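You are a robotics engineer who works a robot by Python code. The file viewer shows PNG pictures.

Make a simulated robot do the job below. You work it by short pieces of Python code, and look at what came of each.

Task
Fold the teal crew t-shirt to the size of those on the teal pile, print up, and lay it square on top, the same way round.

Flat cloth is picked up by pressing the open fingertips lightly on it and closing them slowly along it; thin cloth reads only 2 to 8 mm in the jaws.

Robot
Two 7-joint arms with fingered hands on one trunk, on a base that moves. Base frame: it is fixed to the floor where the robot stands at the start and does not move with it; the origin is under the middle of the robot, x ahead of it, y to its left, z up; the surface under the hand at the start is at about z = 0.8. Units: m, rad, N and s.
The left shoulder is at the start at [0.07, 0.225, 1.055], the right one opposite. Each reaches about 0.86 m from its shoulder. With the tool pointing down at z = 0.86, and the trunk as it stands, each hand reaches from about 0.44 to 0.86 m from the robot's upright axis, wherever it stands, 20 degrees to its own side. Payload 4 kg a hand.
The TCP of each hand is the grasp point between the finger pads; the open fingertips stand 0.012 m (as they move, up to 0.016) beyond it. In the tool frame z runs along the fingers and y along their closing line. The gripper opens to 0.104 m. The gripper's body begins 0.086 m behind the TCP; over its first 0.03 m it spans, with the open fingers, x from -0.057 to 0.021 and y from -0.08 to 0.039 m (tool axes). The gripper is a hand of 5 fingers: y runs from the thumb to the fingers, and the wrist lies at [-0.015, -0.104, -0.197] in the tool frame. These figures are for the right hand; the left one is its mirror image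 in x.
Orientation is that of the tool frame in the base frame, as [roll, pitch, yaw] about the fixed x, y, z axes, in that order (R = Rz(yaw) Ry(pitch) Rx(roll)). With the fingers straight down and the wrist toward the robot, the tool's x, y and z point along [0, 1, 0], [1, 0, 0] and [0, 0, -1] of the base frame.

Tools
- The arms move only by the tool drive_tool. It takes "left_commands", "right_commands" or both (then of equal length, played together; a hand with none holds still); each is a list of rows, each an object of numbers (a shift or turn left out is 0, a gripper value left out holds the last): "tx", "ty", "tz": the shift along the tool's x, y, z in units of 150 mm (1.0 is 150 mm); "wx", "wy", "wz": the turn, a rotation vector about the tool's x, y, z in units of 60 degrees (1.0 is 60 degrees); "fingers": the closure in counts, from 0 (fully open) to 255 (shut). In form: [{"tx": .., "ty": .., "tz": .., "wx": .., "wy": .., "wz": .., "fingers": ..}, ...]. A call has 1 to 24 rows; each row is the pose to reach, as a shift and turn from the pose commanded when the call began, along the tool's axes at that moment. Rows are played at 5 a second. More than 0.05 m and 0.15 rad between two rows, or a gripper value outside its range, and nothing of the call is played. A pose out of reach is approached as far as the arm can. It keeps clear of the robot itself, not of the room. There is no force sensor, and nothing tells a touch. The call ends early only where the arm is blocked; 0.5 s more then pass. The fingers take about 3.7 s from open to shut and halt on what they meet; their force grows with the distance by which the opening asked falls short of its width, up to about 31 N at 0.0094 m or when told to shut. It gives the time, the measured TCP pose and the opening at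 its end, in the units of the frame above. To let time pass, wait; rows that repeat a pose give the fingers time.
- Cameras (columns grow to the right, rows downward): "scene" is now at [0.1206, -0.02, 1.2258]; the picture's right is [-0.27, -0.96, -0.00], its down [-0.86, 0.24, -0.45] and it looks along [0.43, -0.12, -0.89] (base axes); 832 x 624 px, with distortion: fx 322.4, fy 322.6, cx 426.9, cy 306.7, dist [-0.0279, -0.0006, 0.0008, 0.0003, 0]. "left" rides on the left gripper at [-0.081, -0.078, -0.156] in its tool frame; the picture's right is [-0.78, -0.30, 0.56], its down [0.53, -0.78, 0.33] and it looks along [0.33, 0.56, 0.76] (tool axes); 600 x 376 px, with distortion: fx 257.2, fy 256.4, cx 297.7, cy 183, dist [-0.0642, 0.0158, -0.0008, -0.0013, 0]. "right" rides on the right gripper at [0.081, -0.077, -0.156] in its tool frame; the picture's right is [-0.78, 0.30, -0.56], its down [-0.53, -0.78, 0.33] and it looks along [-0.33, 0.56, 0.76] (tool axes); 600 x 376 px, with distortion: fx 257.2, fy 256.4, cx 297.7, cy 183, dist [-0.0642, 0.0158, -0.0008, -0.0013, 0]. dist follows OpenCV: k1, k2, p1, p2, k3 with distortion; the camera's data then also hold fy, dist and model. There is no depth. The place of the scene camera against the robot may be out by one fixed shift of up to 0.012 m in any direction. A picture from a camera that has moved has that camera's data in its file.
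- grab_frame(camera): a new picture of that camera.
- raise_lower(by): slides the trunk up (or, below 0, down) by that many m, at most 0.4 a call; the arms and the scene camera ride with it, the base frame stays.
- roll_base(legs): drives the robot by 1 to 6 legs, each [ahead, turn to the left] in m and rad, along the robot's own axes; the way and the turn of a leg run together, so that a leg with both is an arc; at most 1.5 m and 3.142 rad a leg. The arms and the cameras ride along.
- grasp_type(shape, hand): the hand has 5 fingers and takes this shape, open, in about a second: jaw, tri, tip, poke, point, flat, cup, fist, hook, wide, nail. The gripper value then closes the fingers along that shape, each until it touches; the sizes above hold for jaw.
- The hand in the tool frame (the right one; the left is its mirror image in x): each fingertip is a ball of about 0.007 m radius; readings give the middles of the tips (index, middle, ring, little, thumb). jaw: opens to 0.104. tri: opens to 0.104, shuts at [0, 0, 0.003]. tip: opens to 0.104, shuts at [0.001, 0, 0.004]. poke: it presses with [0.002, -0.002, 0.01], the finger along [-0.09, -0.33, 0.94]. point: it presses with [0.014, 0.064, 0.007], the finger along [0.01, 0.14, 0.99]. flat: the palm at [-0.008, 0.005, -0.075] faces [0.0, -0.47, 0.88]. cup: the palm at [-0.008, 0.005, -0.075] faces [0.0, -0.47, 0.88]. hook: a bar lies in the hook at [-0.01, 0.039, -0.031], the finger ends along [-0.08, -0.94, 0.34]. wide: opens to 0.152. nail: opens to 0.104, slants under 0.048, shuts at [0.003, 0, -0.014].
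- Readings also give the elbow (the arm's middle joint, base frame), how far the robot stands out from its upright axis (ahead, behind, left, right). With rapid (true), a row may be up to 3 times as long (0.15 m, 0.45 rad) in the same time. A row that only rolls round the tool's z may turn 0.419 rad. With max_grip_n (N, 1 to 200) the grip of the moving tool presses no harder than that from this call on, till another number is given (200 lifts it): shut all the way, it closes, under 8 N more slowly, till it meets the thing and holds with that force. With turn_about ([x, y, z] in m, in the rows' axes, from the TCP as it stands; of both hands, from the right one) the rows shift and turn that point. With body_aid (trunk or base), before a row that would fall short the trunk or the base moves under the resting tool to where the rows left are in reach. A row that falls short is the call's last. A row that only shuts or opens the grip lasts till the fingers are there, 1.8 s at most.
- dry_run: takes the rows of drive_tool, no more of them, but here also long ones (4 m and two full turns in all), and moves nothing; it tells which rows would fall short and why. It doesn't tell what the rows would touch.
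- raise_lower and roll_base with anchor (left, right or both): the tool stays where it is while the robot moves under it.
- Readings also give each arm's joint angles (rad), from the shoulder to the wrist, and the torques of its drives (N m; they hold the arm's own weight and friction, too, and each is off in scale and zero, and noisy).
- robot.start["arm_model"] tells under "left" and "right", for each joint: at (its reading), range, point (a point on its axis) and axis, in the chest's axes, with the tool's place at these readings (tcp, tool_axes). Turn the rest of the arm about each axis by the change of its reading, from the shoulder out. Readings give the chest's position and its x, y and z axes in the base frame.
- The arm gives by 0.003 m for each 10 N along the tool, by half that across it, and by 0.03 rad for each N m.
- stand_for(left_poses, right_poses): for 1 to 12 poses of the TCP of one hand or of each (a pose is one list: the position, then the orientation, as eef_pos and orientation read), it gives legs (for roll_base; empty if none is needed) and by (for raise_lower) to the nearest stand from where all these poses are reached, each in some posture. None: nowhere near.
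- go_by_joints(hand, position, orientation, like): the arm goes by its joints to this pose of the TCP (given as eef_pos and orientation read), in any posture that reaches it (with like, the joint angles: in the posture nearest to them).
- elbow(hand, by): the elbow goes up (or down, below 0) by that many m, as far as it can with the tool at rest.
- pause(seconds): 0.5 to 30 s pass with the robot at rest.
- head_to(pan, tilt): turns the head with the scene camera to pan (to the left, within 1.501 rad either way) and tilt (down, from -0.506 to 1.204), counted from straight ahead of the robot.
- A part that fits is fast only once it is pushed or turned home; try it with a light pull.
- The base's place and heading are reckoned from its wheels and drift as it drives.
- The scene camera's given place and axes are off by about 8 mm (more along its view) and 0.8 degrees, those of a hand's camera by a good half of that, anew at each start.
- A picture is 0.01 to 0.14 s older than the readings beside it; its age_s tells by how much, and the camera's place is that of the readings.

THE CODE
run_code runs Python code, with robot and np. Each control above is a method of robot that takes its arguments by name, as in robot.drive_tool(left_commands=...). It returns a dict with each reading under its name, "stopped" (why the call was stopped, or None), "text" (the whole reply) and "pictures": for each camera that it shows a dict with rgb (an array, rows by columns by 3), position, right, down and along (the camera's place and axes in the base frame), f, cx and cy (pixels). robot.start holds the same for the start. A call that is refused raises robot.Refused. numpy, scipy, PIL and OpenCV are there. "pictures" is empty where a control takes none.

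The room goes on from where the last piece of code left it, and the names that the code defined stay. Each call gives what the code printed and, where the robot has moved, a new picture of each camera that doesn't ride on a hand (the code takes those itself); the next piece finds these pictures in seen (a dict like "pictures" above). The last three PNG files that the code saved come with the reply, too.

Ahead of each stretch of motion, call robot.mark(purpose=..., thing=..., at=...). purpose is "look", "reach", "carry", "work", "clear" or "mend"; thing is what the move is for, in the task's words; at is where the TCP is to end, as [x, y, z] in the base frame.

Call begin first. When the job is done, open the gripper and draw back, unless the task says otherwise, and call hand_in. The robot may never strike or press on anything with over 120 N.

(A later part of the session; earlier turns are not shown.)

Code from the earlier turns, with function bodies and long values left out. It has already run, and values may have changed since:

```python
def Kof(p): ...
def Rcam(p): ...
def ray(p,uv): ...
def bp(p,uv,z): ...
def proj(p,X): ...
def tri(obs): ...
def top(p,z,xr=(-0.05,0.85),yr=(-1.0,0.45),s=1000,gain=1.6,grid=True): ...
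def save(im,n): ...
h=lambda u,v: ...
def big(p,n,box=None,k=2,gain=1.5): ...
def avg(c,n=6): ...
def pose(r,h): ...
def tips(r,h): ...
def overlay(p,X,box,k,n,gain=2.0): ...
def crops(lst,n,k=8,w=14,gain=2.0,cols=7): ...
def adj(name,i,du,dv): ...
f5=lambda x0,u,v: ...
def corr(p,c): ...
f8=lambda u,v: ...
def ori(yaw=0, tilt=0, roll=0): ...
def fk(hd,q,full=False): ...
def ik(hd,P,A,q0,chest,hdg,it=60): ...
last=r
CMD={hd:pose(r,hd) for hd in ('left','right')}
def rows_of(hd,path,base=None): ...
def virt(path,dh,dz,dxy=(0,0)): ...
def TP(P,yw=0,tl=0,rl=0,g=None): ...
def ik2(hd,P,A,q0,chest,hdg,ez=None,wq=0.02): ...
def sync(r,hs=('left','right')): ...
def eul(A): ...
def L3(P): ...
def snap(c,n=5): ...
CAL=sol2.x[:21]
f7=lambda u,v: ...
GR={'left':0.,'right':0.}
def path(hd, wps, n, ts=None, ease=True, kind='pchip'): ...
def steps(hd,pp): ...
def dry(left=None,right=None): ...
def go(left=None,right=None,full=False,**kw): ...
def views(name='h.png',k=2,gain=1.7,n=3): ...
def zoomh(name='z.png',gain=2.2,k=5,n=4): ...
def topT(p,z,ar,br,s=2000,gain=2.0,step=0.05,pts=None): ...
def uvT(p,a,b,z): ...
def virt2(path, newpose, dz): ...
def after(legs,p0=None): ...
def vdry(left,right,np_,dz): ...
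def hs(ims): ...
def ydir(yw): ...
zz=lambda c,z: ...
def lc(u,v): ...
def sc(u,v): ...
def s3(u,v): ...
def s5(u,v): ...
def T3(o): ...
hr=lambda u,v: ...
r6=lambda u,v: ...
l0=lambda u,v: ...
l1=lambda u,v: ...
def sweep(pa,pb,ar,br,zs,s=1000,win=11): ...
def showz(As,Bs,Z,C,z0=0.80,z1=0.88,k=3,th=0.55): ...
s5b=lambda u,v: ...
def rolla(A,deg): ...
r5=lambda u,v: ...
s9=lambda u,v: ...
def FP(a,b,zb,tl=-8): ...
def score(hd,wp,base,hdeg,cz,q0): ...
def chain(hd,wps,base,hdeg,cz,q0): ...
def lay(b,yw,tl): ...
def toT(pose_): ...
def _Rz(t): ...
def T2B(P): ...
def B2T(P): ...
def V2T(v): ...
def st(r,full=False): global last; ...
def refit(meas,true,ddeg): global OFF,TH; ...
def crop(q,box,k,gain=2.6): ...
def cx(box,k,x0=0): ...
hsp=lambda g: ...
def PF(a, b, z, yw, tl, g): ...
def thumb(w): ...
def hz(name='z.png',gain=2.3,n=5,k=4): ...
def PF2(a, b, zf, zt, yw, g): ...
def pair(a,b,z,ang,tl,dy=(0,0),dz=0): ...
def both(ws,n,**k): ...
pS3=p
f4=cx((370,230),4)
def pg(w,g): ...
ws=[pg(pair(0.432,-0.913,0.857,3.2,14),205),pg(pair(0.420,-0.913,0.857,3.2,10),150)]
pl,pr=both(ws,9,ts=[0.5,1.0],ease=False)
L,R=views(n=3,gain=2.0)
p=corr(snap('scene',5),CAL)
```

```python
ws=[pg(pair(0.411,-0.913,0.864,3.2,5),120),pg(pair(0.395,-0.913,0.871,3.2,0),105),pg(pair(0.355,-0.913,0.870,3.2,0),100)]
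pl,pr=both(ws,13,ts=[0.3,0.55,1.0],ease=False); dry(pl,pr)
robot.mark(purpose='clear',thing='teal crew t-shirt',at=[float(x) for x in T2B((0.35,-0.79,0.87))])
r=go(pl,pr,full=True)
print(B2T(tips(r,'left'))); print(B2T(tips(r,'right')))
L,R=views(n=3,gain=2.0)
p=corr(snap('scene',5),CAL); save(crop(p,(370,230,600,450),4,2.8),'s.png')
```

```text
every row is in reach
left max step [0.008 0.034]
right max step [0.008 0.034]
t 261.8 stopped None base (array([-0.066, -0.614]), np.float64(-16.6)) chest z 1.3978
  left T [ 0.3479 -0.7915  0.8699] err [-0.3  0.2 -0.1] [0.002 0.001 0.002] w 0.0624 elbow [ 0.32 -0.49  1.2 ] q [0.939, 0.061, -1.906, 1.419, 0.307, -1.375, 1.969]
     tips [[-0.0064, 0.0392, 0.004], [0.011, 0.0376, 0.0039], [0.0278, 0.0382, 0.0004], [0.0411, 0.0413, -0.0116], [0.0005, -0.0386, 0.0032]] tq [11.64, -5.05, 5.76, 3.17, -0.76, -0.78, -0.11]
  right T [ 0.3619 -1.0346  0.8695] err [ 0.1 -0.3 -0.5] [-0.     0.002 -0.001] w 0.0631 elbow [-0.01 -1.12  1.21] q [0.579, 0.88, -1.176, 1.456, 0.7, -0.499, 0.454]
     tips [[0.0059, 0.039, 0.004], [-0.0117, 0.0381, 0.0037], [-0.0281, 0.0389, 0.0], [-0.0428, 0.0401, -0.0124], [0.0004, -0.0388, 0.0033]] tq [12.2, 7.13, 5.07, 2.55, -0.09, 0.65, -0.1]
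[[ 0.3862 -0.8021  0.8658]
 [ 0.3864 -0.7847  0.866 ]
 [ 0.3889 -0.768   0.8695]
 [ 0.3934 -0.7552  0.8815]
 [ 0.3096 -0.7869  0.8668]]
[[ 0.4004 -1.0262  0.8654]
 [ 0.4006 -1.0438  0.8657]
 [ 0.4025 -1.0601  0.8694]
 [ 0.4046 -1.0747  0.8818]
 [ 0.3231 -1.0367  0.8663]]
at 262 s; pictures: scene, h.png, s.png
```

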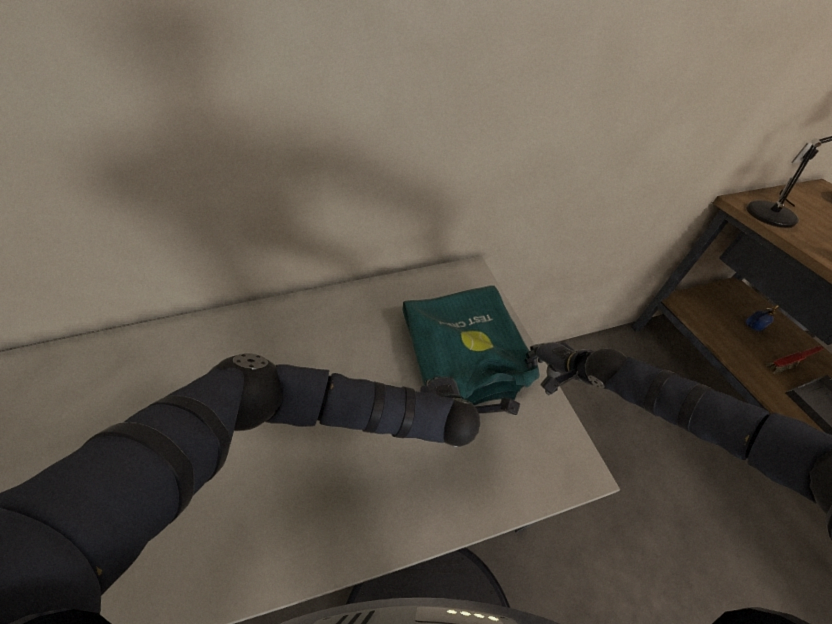

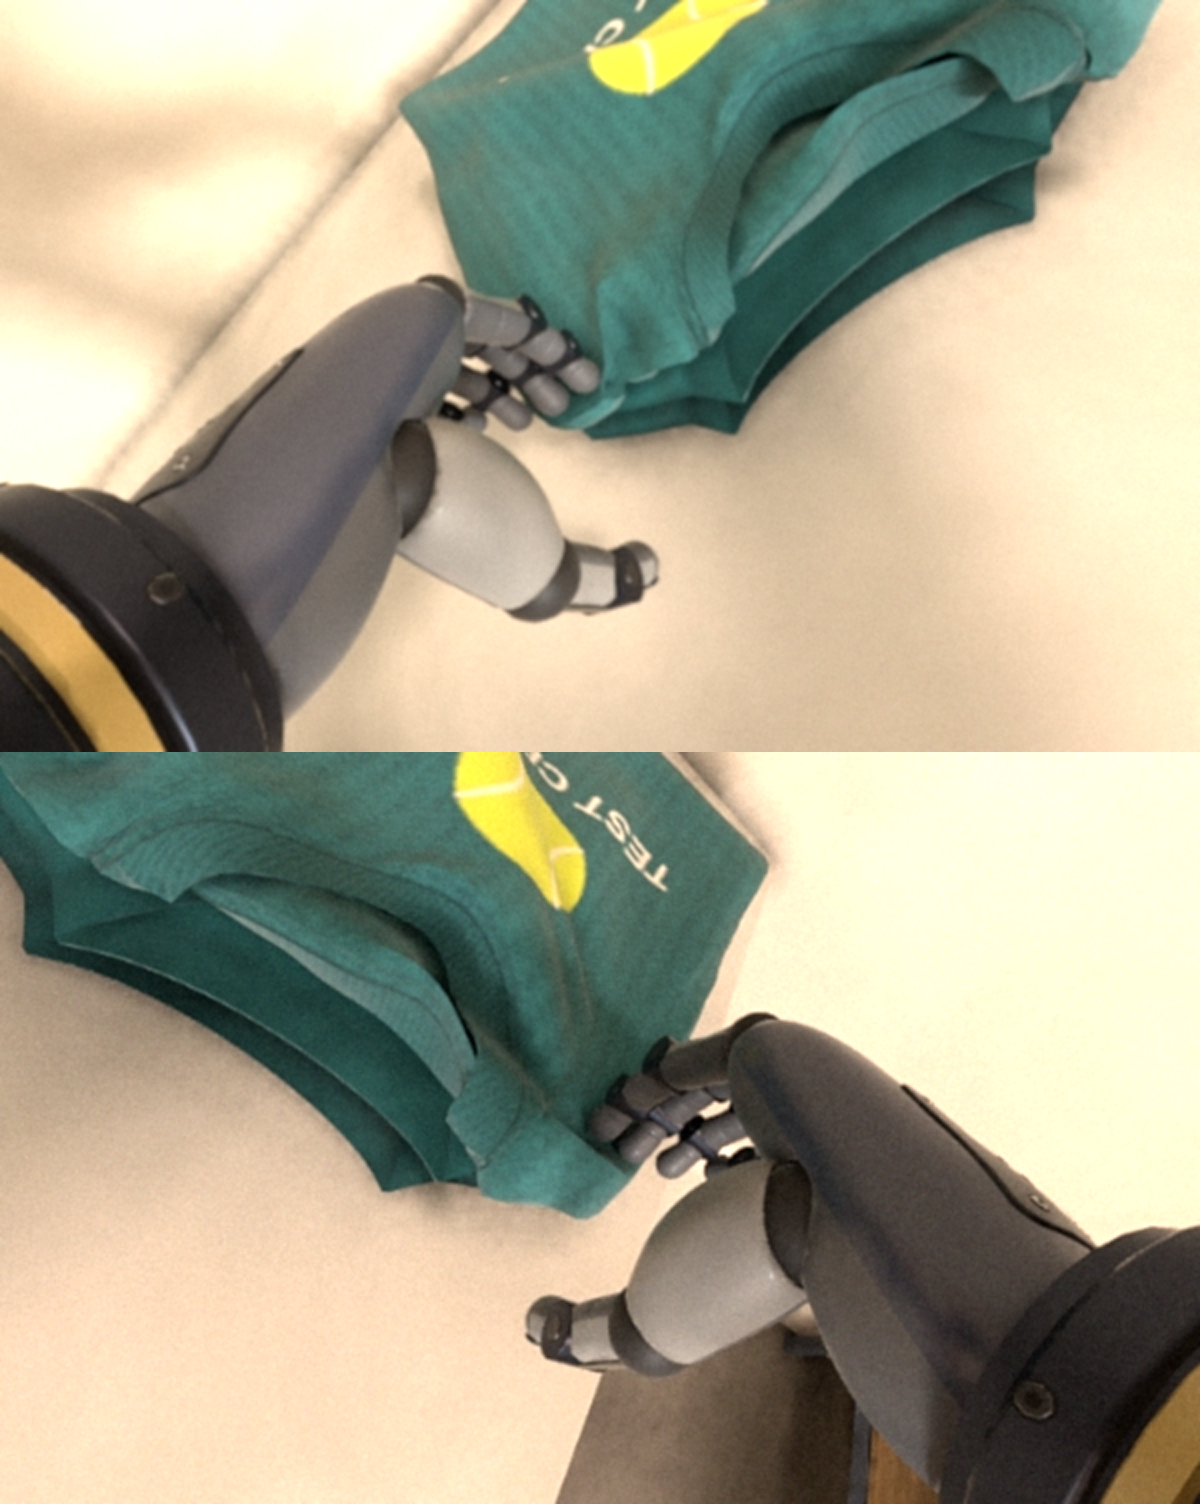

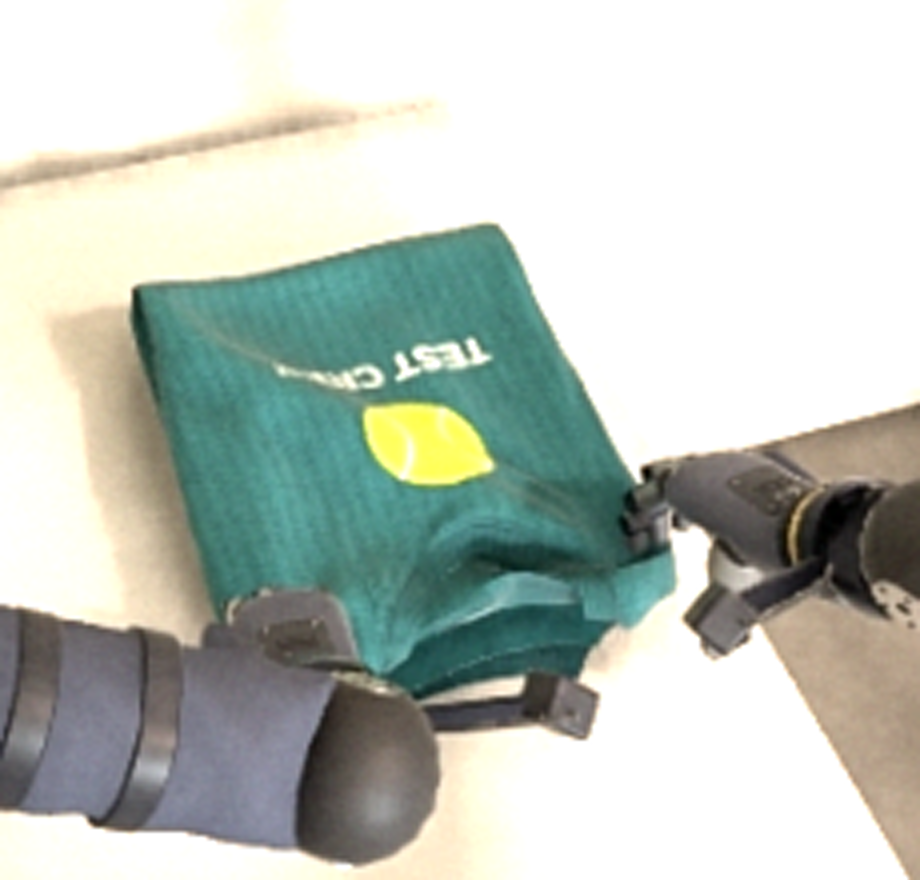

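```python
a=topT(p,0.865,(0.30,0.76),(-1.1,-0.72),1600,2.3); b=topT(L,0.865,(0.30,0.76),(-1.1,-0.72),1600,1.9); c=topT(R,0.865,(0.30,0.76),(-1.1,-0.72),1600,2.0)
save(hs([a,b,c]),'t.png')
print('T end',T3(tri([(R,hr(668,890)),(p,f4(491,358))])))
print('far left',T3(tri([(L,h(400,105)),(p,f4(134,289))])))
print('far right',T3(tri([(R,hr(769,863)),(p,f4(497,224))])))
print('collar tip L',T3(tri([(L,h(735,305)),(R,hr(172,901))])))
print('collar tip R',T3(tri([(L,h(1015,100)),(R,hr(447,1120))])))
print('collar seam R',T3(tri([(L,h(1085,68)),(R,hr(478,1165))])))
print('sh corner R',T3(tri([(R,hr(585,1218)),(p,f4(675,588))])))
print('collar seam L',T3(tri([(L,h(703,345)),(R,hr(95,862))])))
print('pile tips',T3(tri([(L,h(742,402)),(R,hr(58,943))])),T3(tri([(L,h(1051,152)),(R,hr(437,1182))])))
print('lower tips',T3(tri([(L,h(737,433)),(R,hr(24,950))])),T3(tri([(L,h(1033,220)),(R,hr(384,1190))])))
pS4,L4,R4=p,L,R
save(crop(R,(0,20,340,250),5,2.3),'r.png')
```

```text
T end (array([ 0.559, -1.001,  0.869]), [0.0015, 0.0015])
far left (array([ 0.684, -0.776,  0.883]), [0.0022, 0.0022])
far right (array([ 0.67 , -1.055,  0.878]), [0.0014, 0.0014])
collar tip L (array([ 0.376, -0.866,  0.851]), [0.0006, 0.0006])
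collar tip R (array([ 0.364, -0.976,  0.859]), [0.0013, 0.0013])
collar seam R (array([ 0.357, -0.993,  0.859]), [0.0011, 0.0011])
sh corner R (array([ 0.365, -1.039,  0.858]), [0.0005, 0.0005])
collar seam L (array([ 0.37 , -0.847,  0.853]), [0.0009, 0.0009])
pile tips (array([ 0.355, -0.842,  0.822]), [0.0006, 0.0006]) (array([ 0.359, -0.99 ,  0.821]), [0.0005, 0.0005])
lower tips (array([ 0.351, -0.831,  0.808]), [0.0009, 0.0009]) (array([ 0.351, -0.976,  0.801]), [0.0009, 0.0009])
at 262 s; pictures: t.png, r.png
```

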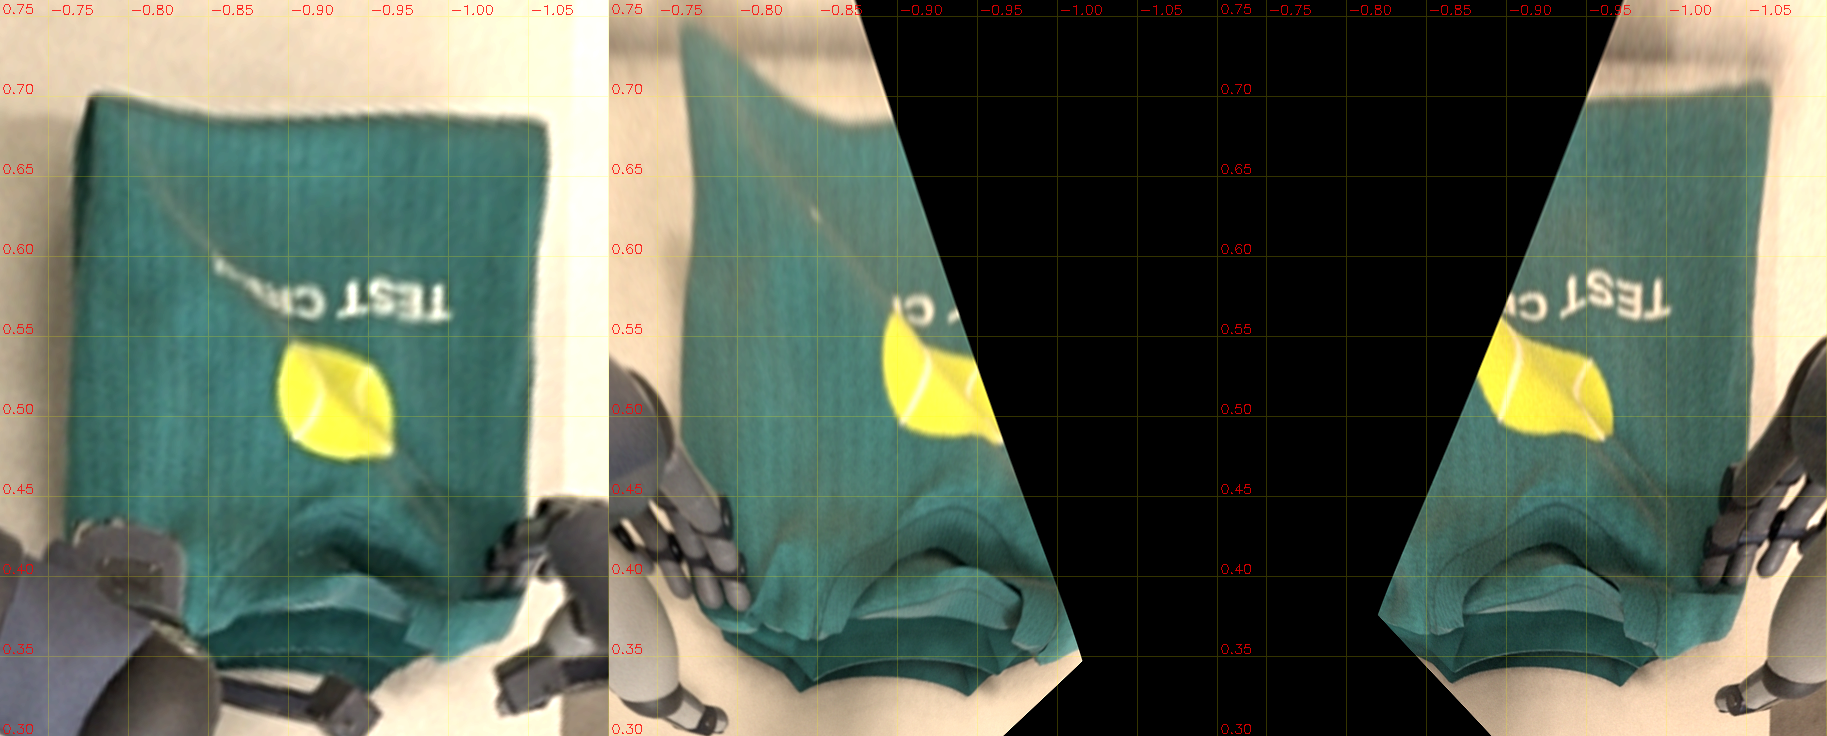

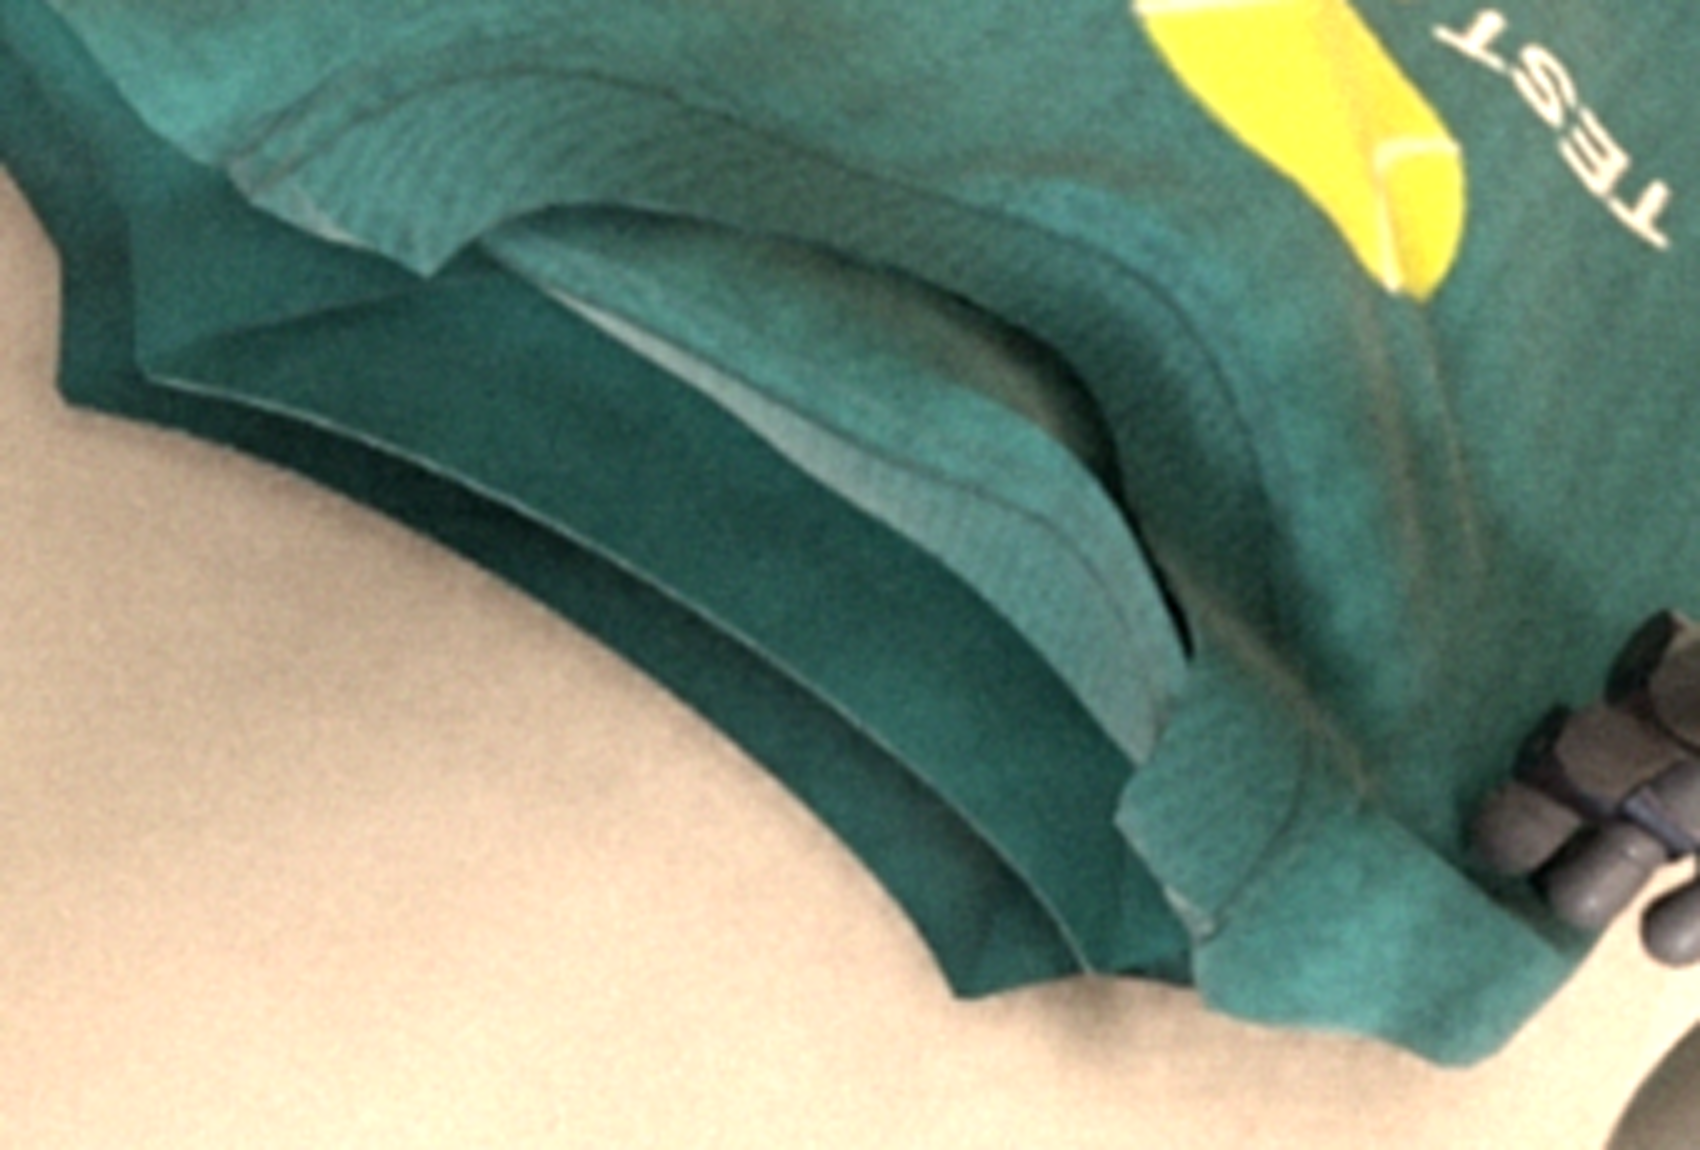

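```python
ws=[pg(pair(0.367,-0.913,0.878,3.2,0),100),pg(pair(0.385,-0.913,0.915,2,2),105),pg(pair(0.44,-0.913,0.95,0,8),120)]
pl,pr=both(ws,10,ts=[0.25,0.6,1.0]); dry(pl,pr)
robot.mark(purpose='mend',thing='teal crew t-shirt',at=[float(x) for x in T2B((0.44,-0.79,0.95))])
r=go(pl,pr)
L,R=views(n=3,gain=2.0)
p=corr(snap('scene',5),CAL); save(crop(p,(370,230,600,450),4,2.8),'s.png')
```

```text
every row is in reach
left max step [0.018 0.03 ]
right max step [0.017 0.03 ]
t 264.8 stopped None base (array([-0.066, -0.614]), np.float64(-16.6)) chest z 1.3976
  left T [ 0.44   -0.791   0.9507] err [-0.   0.6  0.7] [-0.001  0.005  0.001] w 0.0551 elbow [ 0.36 -0.47  1.25] q [1.122, 0.159, -1.862, 1.503, 0.318, -1.346, 1.861]
  right T [ 0.4402 -1.0347  0.9495] err [ 0.2 -0.3 -0.5] [-0.005  0.002 -0.001] w 0.0558 elbow [ 0.02 -1.12  1.22] q [0.677, 0.834, -1.079, 1.484, 0.649, -0.579, 0.517]
at 265 s; pictures: scene, h.png, s.png
```

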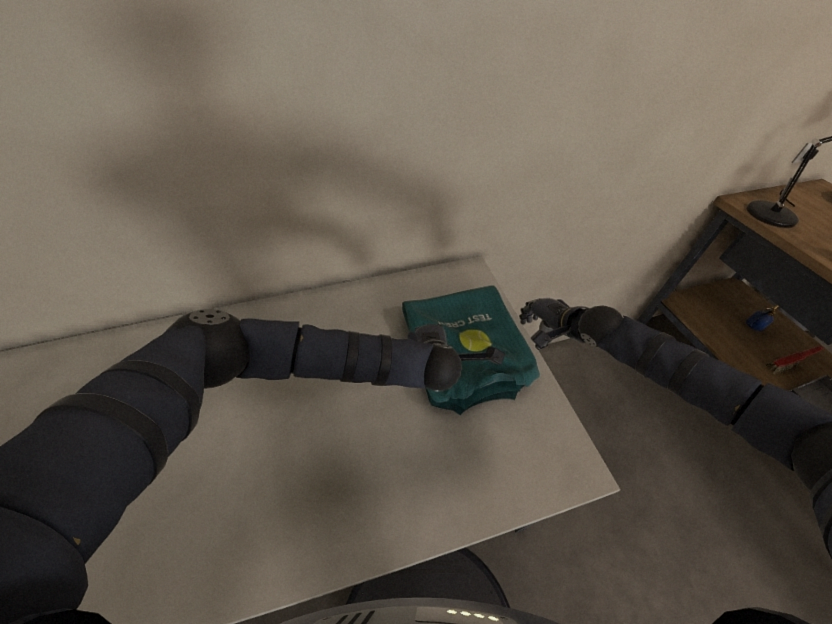

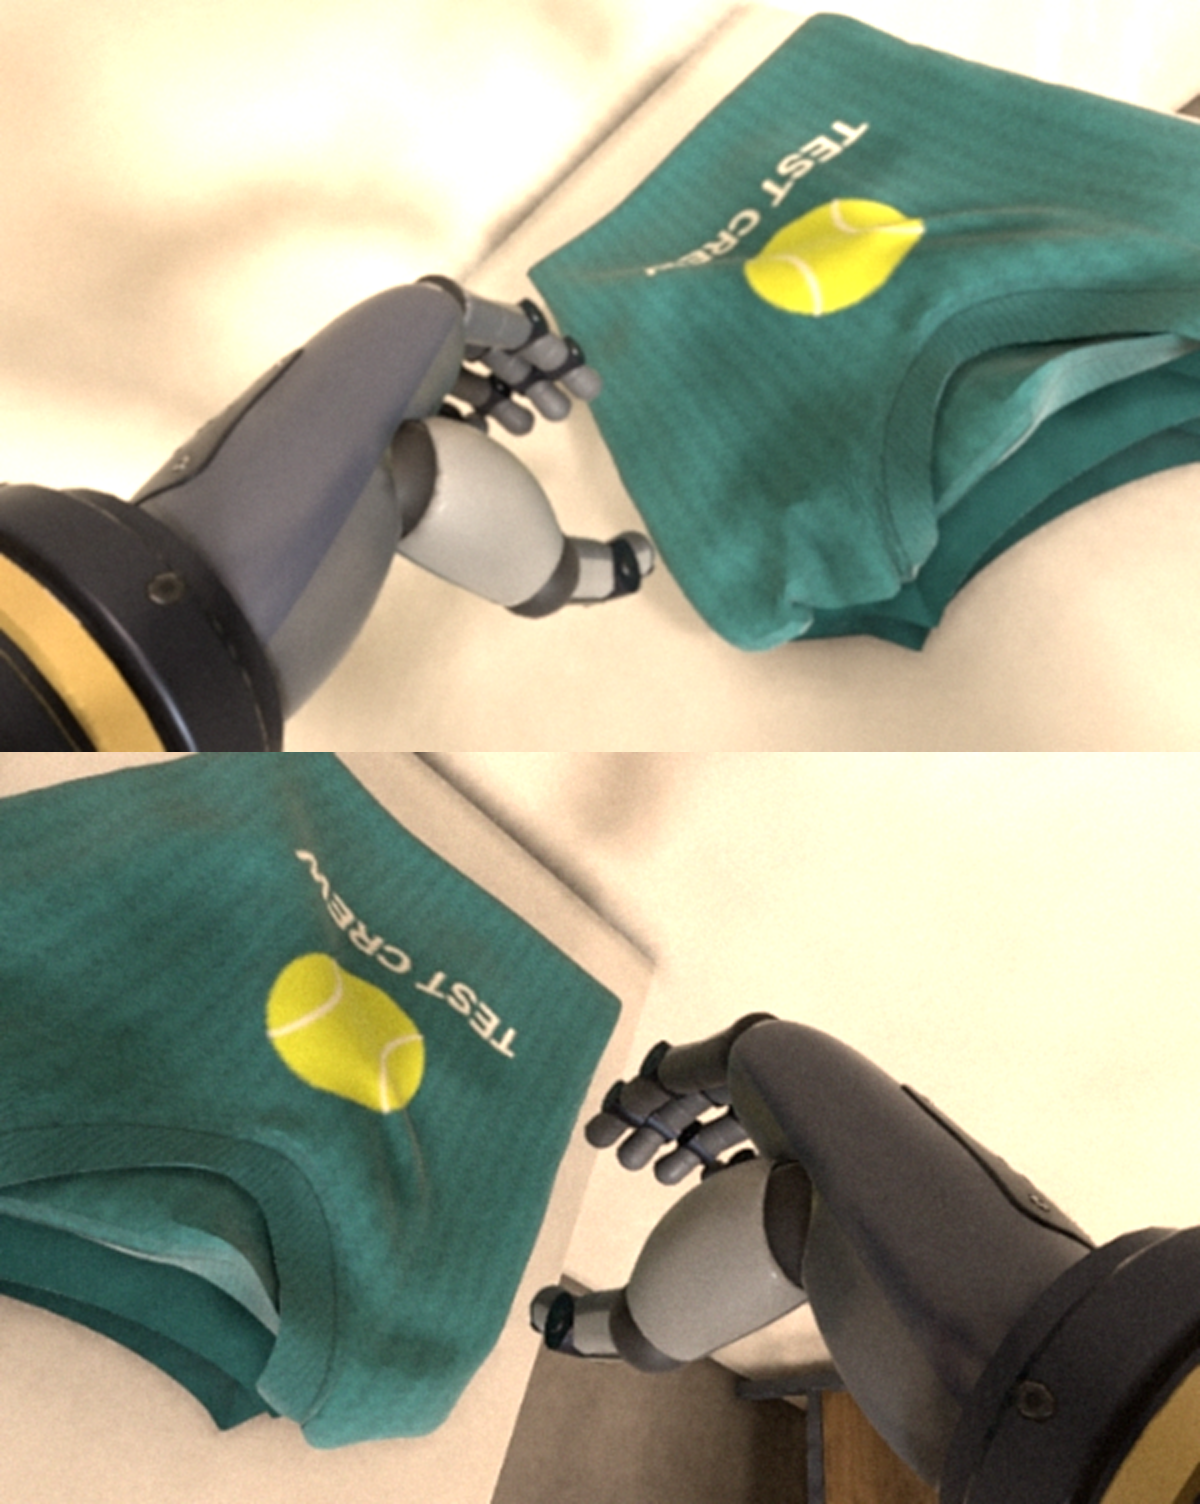

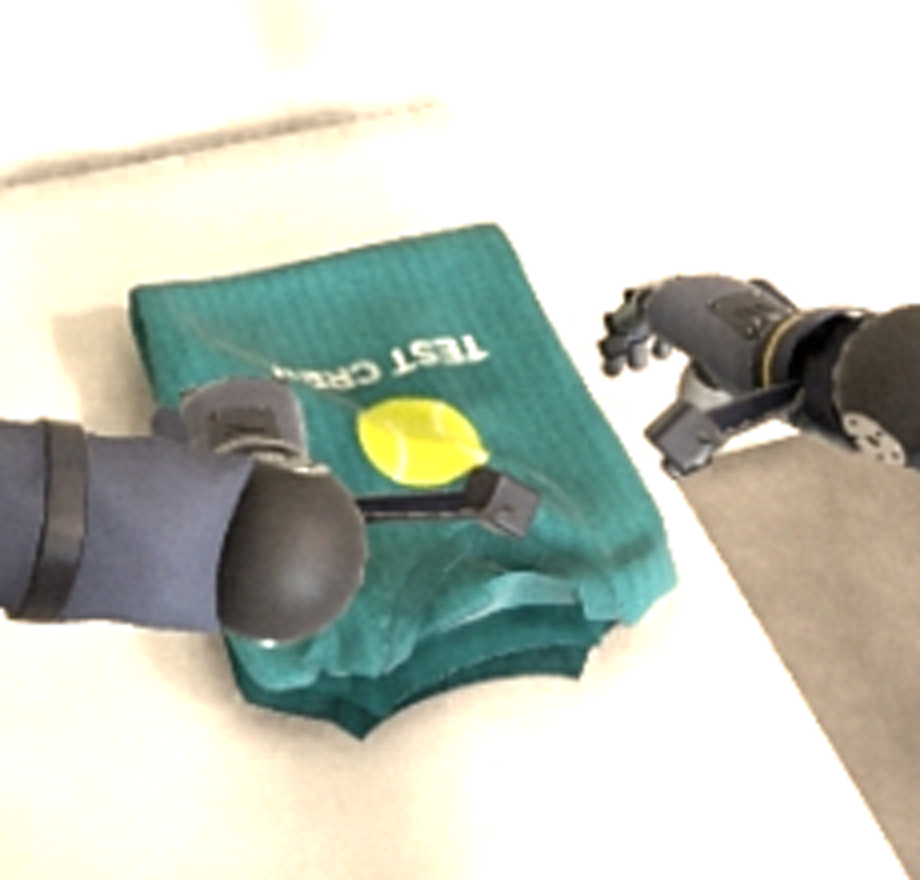

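```python
pS5,L5,R5=p,L,R
print('T end',T3(tri([(L,h(867,124)),(R,hr(514,1056)),(p,f4(488,356))])))
print('W end',T3(tri([(L,h(646,274)),(R,hr(297,853))])))
print('far left',T3(tri([(L,h(528,273)),(p,f4(132,289))])))
print('far right',T3(tri([(L,h(818,14)),(R,hr(621,1003)),(p,f4(497,224))])))
print('sh L',T3(tri([(L,h(748,650)),(p,f4(268,688))])),'sh R',T3(tri([(R,hr(432,1433)),(p,f4(678,582))])))
save(showz(*sweep(L,R,(0.36,0.72),(-1.07,-0.76),np.arange(0.82,0.90,0.002),win=14),z0=0.83,z1=0.89,th=0.5),'u.png')
def PP(a,z,tl=2,g=120,bl=-0.805,br=-1.015,da=0): return TP((a+da,bl,z),-8,tl,g=g),TP((a-da,br,z),0,tl,g=g)
ws=[PP(0.575,0.90),PP(0.578,0.858),PP(0.61,0.858),PP(0.61,0.90)]
pl,pr=both(ws,20); vdry(pl,pr,last['robot x, y, heading'],-0.25)
```

```text
T end (array([ 0.565, -1.001,  0.865]), [0.0005, 0.0021, 0.0018])
W end (array([ 0.583, -0.847,  0.88 ]), [0.0, 0.0])
far left (array([ 0.691, -0.774,  0.875]), [0.0009, 0.0009])
far right (array([ 0.673, -1.056,  0.874]), [0.0012, 0.0007, 0.0006])
sh L (array([ 0.38 , -0.777,  0.855]), [0.0019, 0.0019]) sh R (array([ 0.371, -1.045,  0.852]), [0.0001, 0.0001])
every row is in reach
at 265 s; pictures: scene, u.png
```

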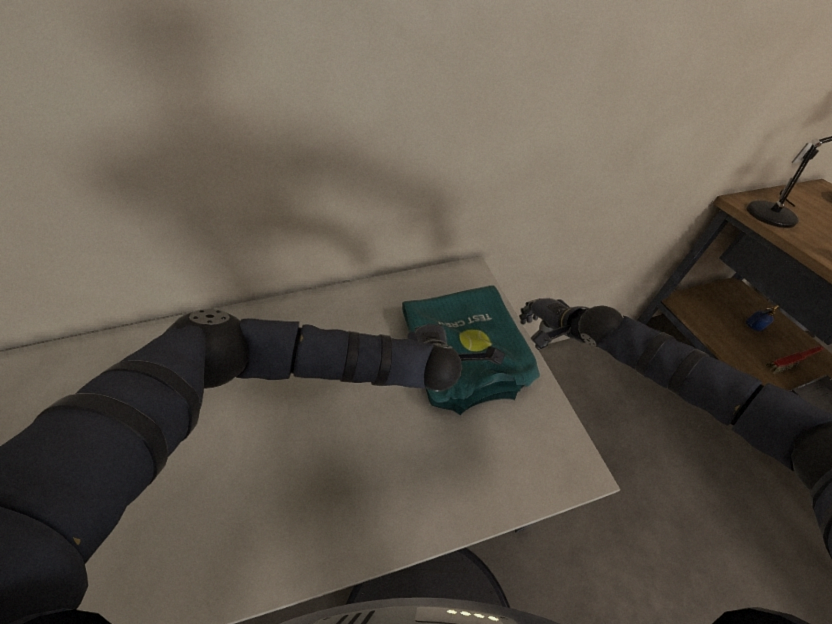

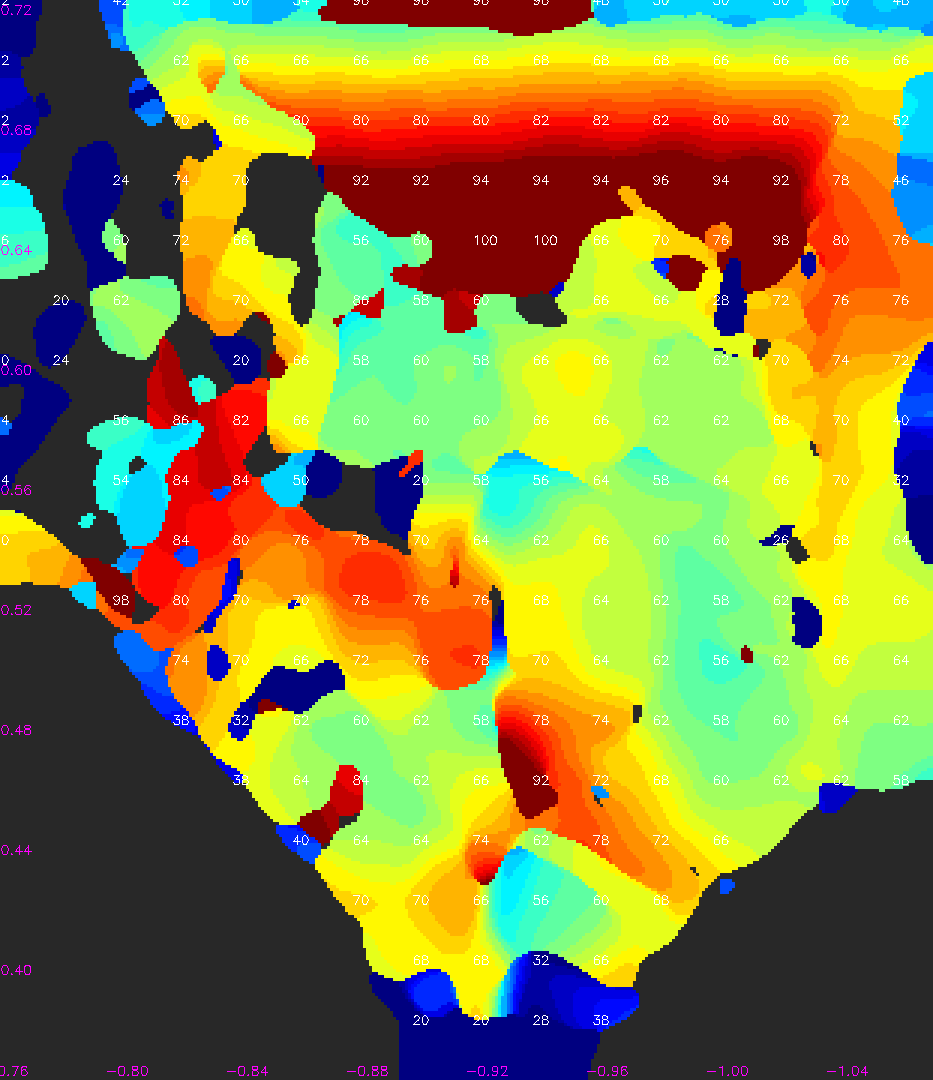

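```python
for dz in (-0.15,-0.2,-0.25):
    kw={hd+'_commands':rows_of(hd,virt2(pp,last['robot x, y, heading'],dz)) for hd,pp in (('left',pl),('right',pr))}
    ok='every row' in robot.dry_run(**kw)['text']; print(dz,ok)
    if ok: break
dz=max(dz-0.03,-0.25)
robot.mark(purpose='mend',thing='teal crew t-shirt',at=[float(x) for x in T2B((0.578,-0.805,0.862))])
r=robot.raise_lower(by=dz,anchor='both'); sync(r); st(r); print(r['text'][:200] if r['stopped'] else '')
w1=(TP((0.560,-0.805,0.925),-8,3,g=120),TP((0.555,-1.015,0.915),0,3,g=120))
w2=(TP((0.578,-0.805,0.865),-8,1,g=120),TP((0.572,-1.015,0.857),0,1,g=120))
pl,pr=both([w1,w2],12,ts=[0.55,1.0]); dry(pl,pr)
r=go(pl,pr,full=True)
L,R=views(n=3,gain=2.0)
```

```text
-0.15 True
t 268.0 stopped None base (array([-0.066, -0.614]), np.float64(-16.6)) chest z 1.2191
  left T [ 0.4397 -0.7915  0.9508] err [0. 0. 0.] [0. 0. 0.] w 0.0549 elbow [ 0.39 -0.46  1.16] q [1.401, 0.234, -1.662, 1.81, 0.607, -1.609, 1.731]
  right T [ 0.4404 -1.0344  0.9501] err [0. 0. 0.] [0. 0. 0.] w 0.0558 elbow [ 0.02 -1.15  1.12] q [0.946, 0.998, -1.021, 1.796, 0.901, -0.932, 0.506]

every row is in reach
left max step [0.023 0.016]
right max step [0.023 0.016]
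t 271.5 stopped None base (array([-0.066, -0.614]), np.float64(-16.6)) chest z 1.2187
  left T [ 0.5777 -0.8048  0.8651] err [-0.3  0.2  0.1] [ 0.002 -0.006 -0.004] w 0.0547 elbow [ 0.37 -0.49  1.13] q [1.292, 0.124, -1.63, 1.112, 0.691, -1.161, 1.37]
     tips [[-0.0067, 0.0341, 0.0039], [0.0103, 0.0334, 0.0036], [0.0283, 0.0356, -0.0006], [0.042, 0.0368, -0.0124], [-0.0001, -0.0353, 0.0035]] tq [17.57, -2.83, 6.01, 1.91, -0.71, -0.17, -0.15]
  right T [ 0.5713 -1.0141  0.8602] err [-0.7  0.9  3.2] [ 0.007 -0.007  0.005] w 0.0549 elbow [ 0.16 -1.06  1.08] q [1.061, 0.482, -1.086, 1.009, 0.965, -0.853, 0.185]
     tips [[0.0065, 0.0349, 0.0043], [-0.0099, 0.0347, 0.0044], [-0.0266, 0.0347, -0.0001], [-0.0423, 0.0373, -0.0122], [-0.0004, -0.0349, 0.0034]] tq [15.87, 2.0, 3.95, 2.3, -0.09, 0.64, -0.03]
at 272 s; pictures: scene, h.png
```

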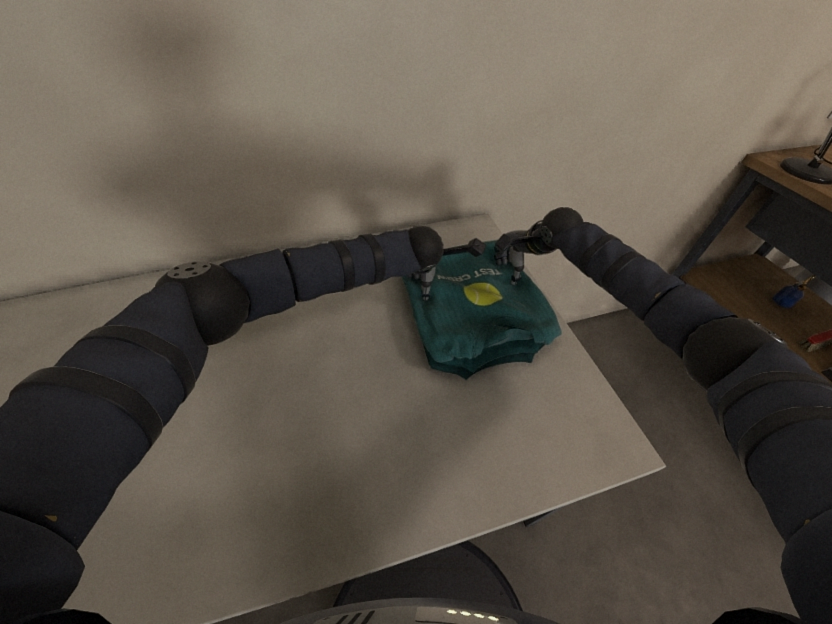

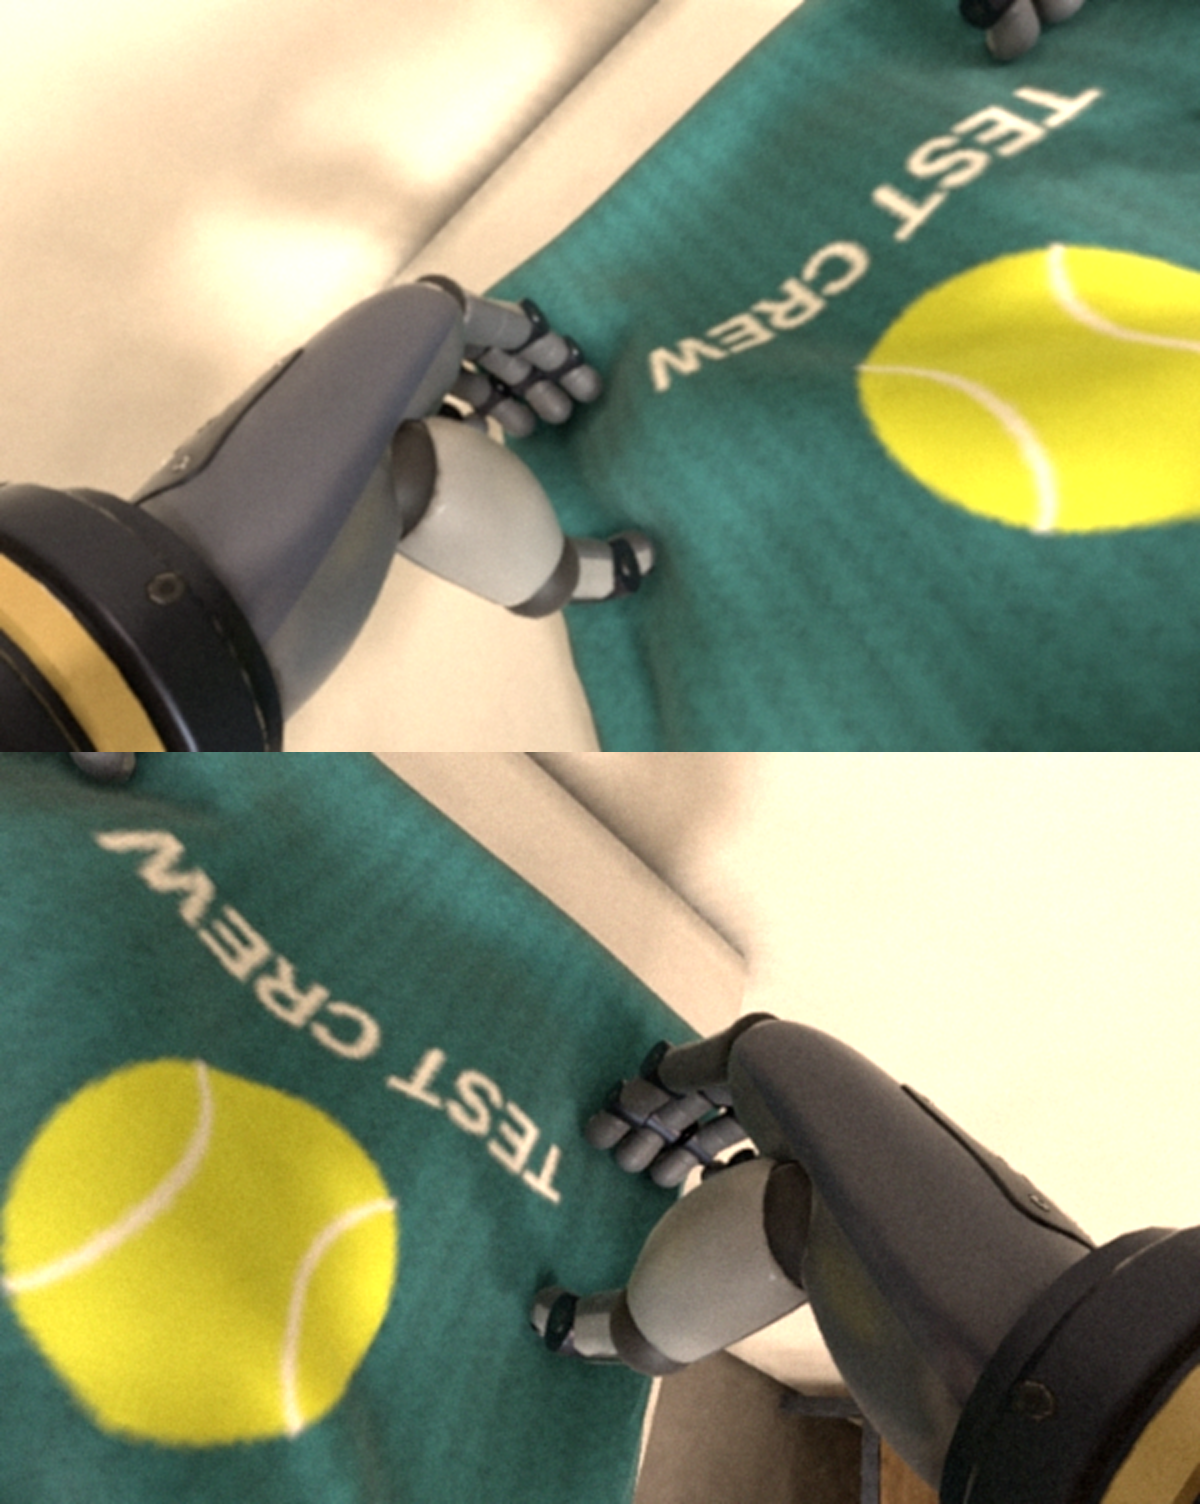

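```python
import inspect
L,R=views(n=3)
pS=corr(snap('scene',3),CAL)
from PIL import Image
Image.fromarray(pS['rgb']).save('s.png')
print(CMD, GR)
```

```text
{'left': (array([ 0.4644, -0.8532,  0.865 ]), array([[ 0.2718,  0.9622,  0.0168],
       [ 0.9624, -0.2717, -0.0047],
       [ 0.    ,  0.0175, -0.9998]])), 'right': (array([ 0.43  , -1.0604,  0.857 ]), array([[ 0.1352,  0.9907,  0.0173],
       [ 0.9908, -0.1352, -0.0024],
       [ 0.    ,  0.0175, -0.9998]]))} {'left': np.float64(120.0), 'right': np.float64(120.0)}
at 272 s; pictures: h.png, s.png
```

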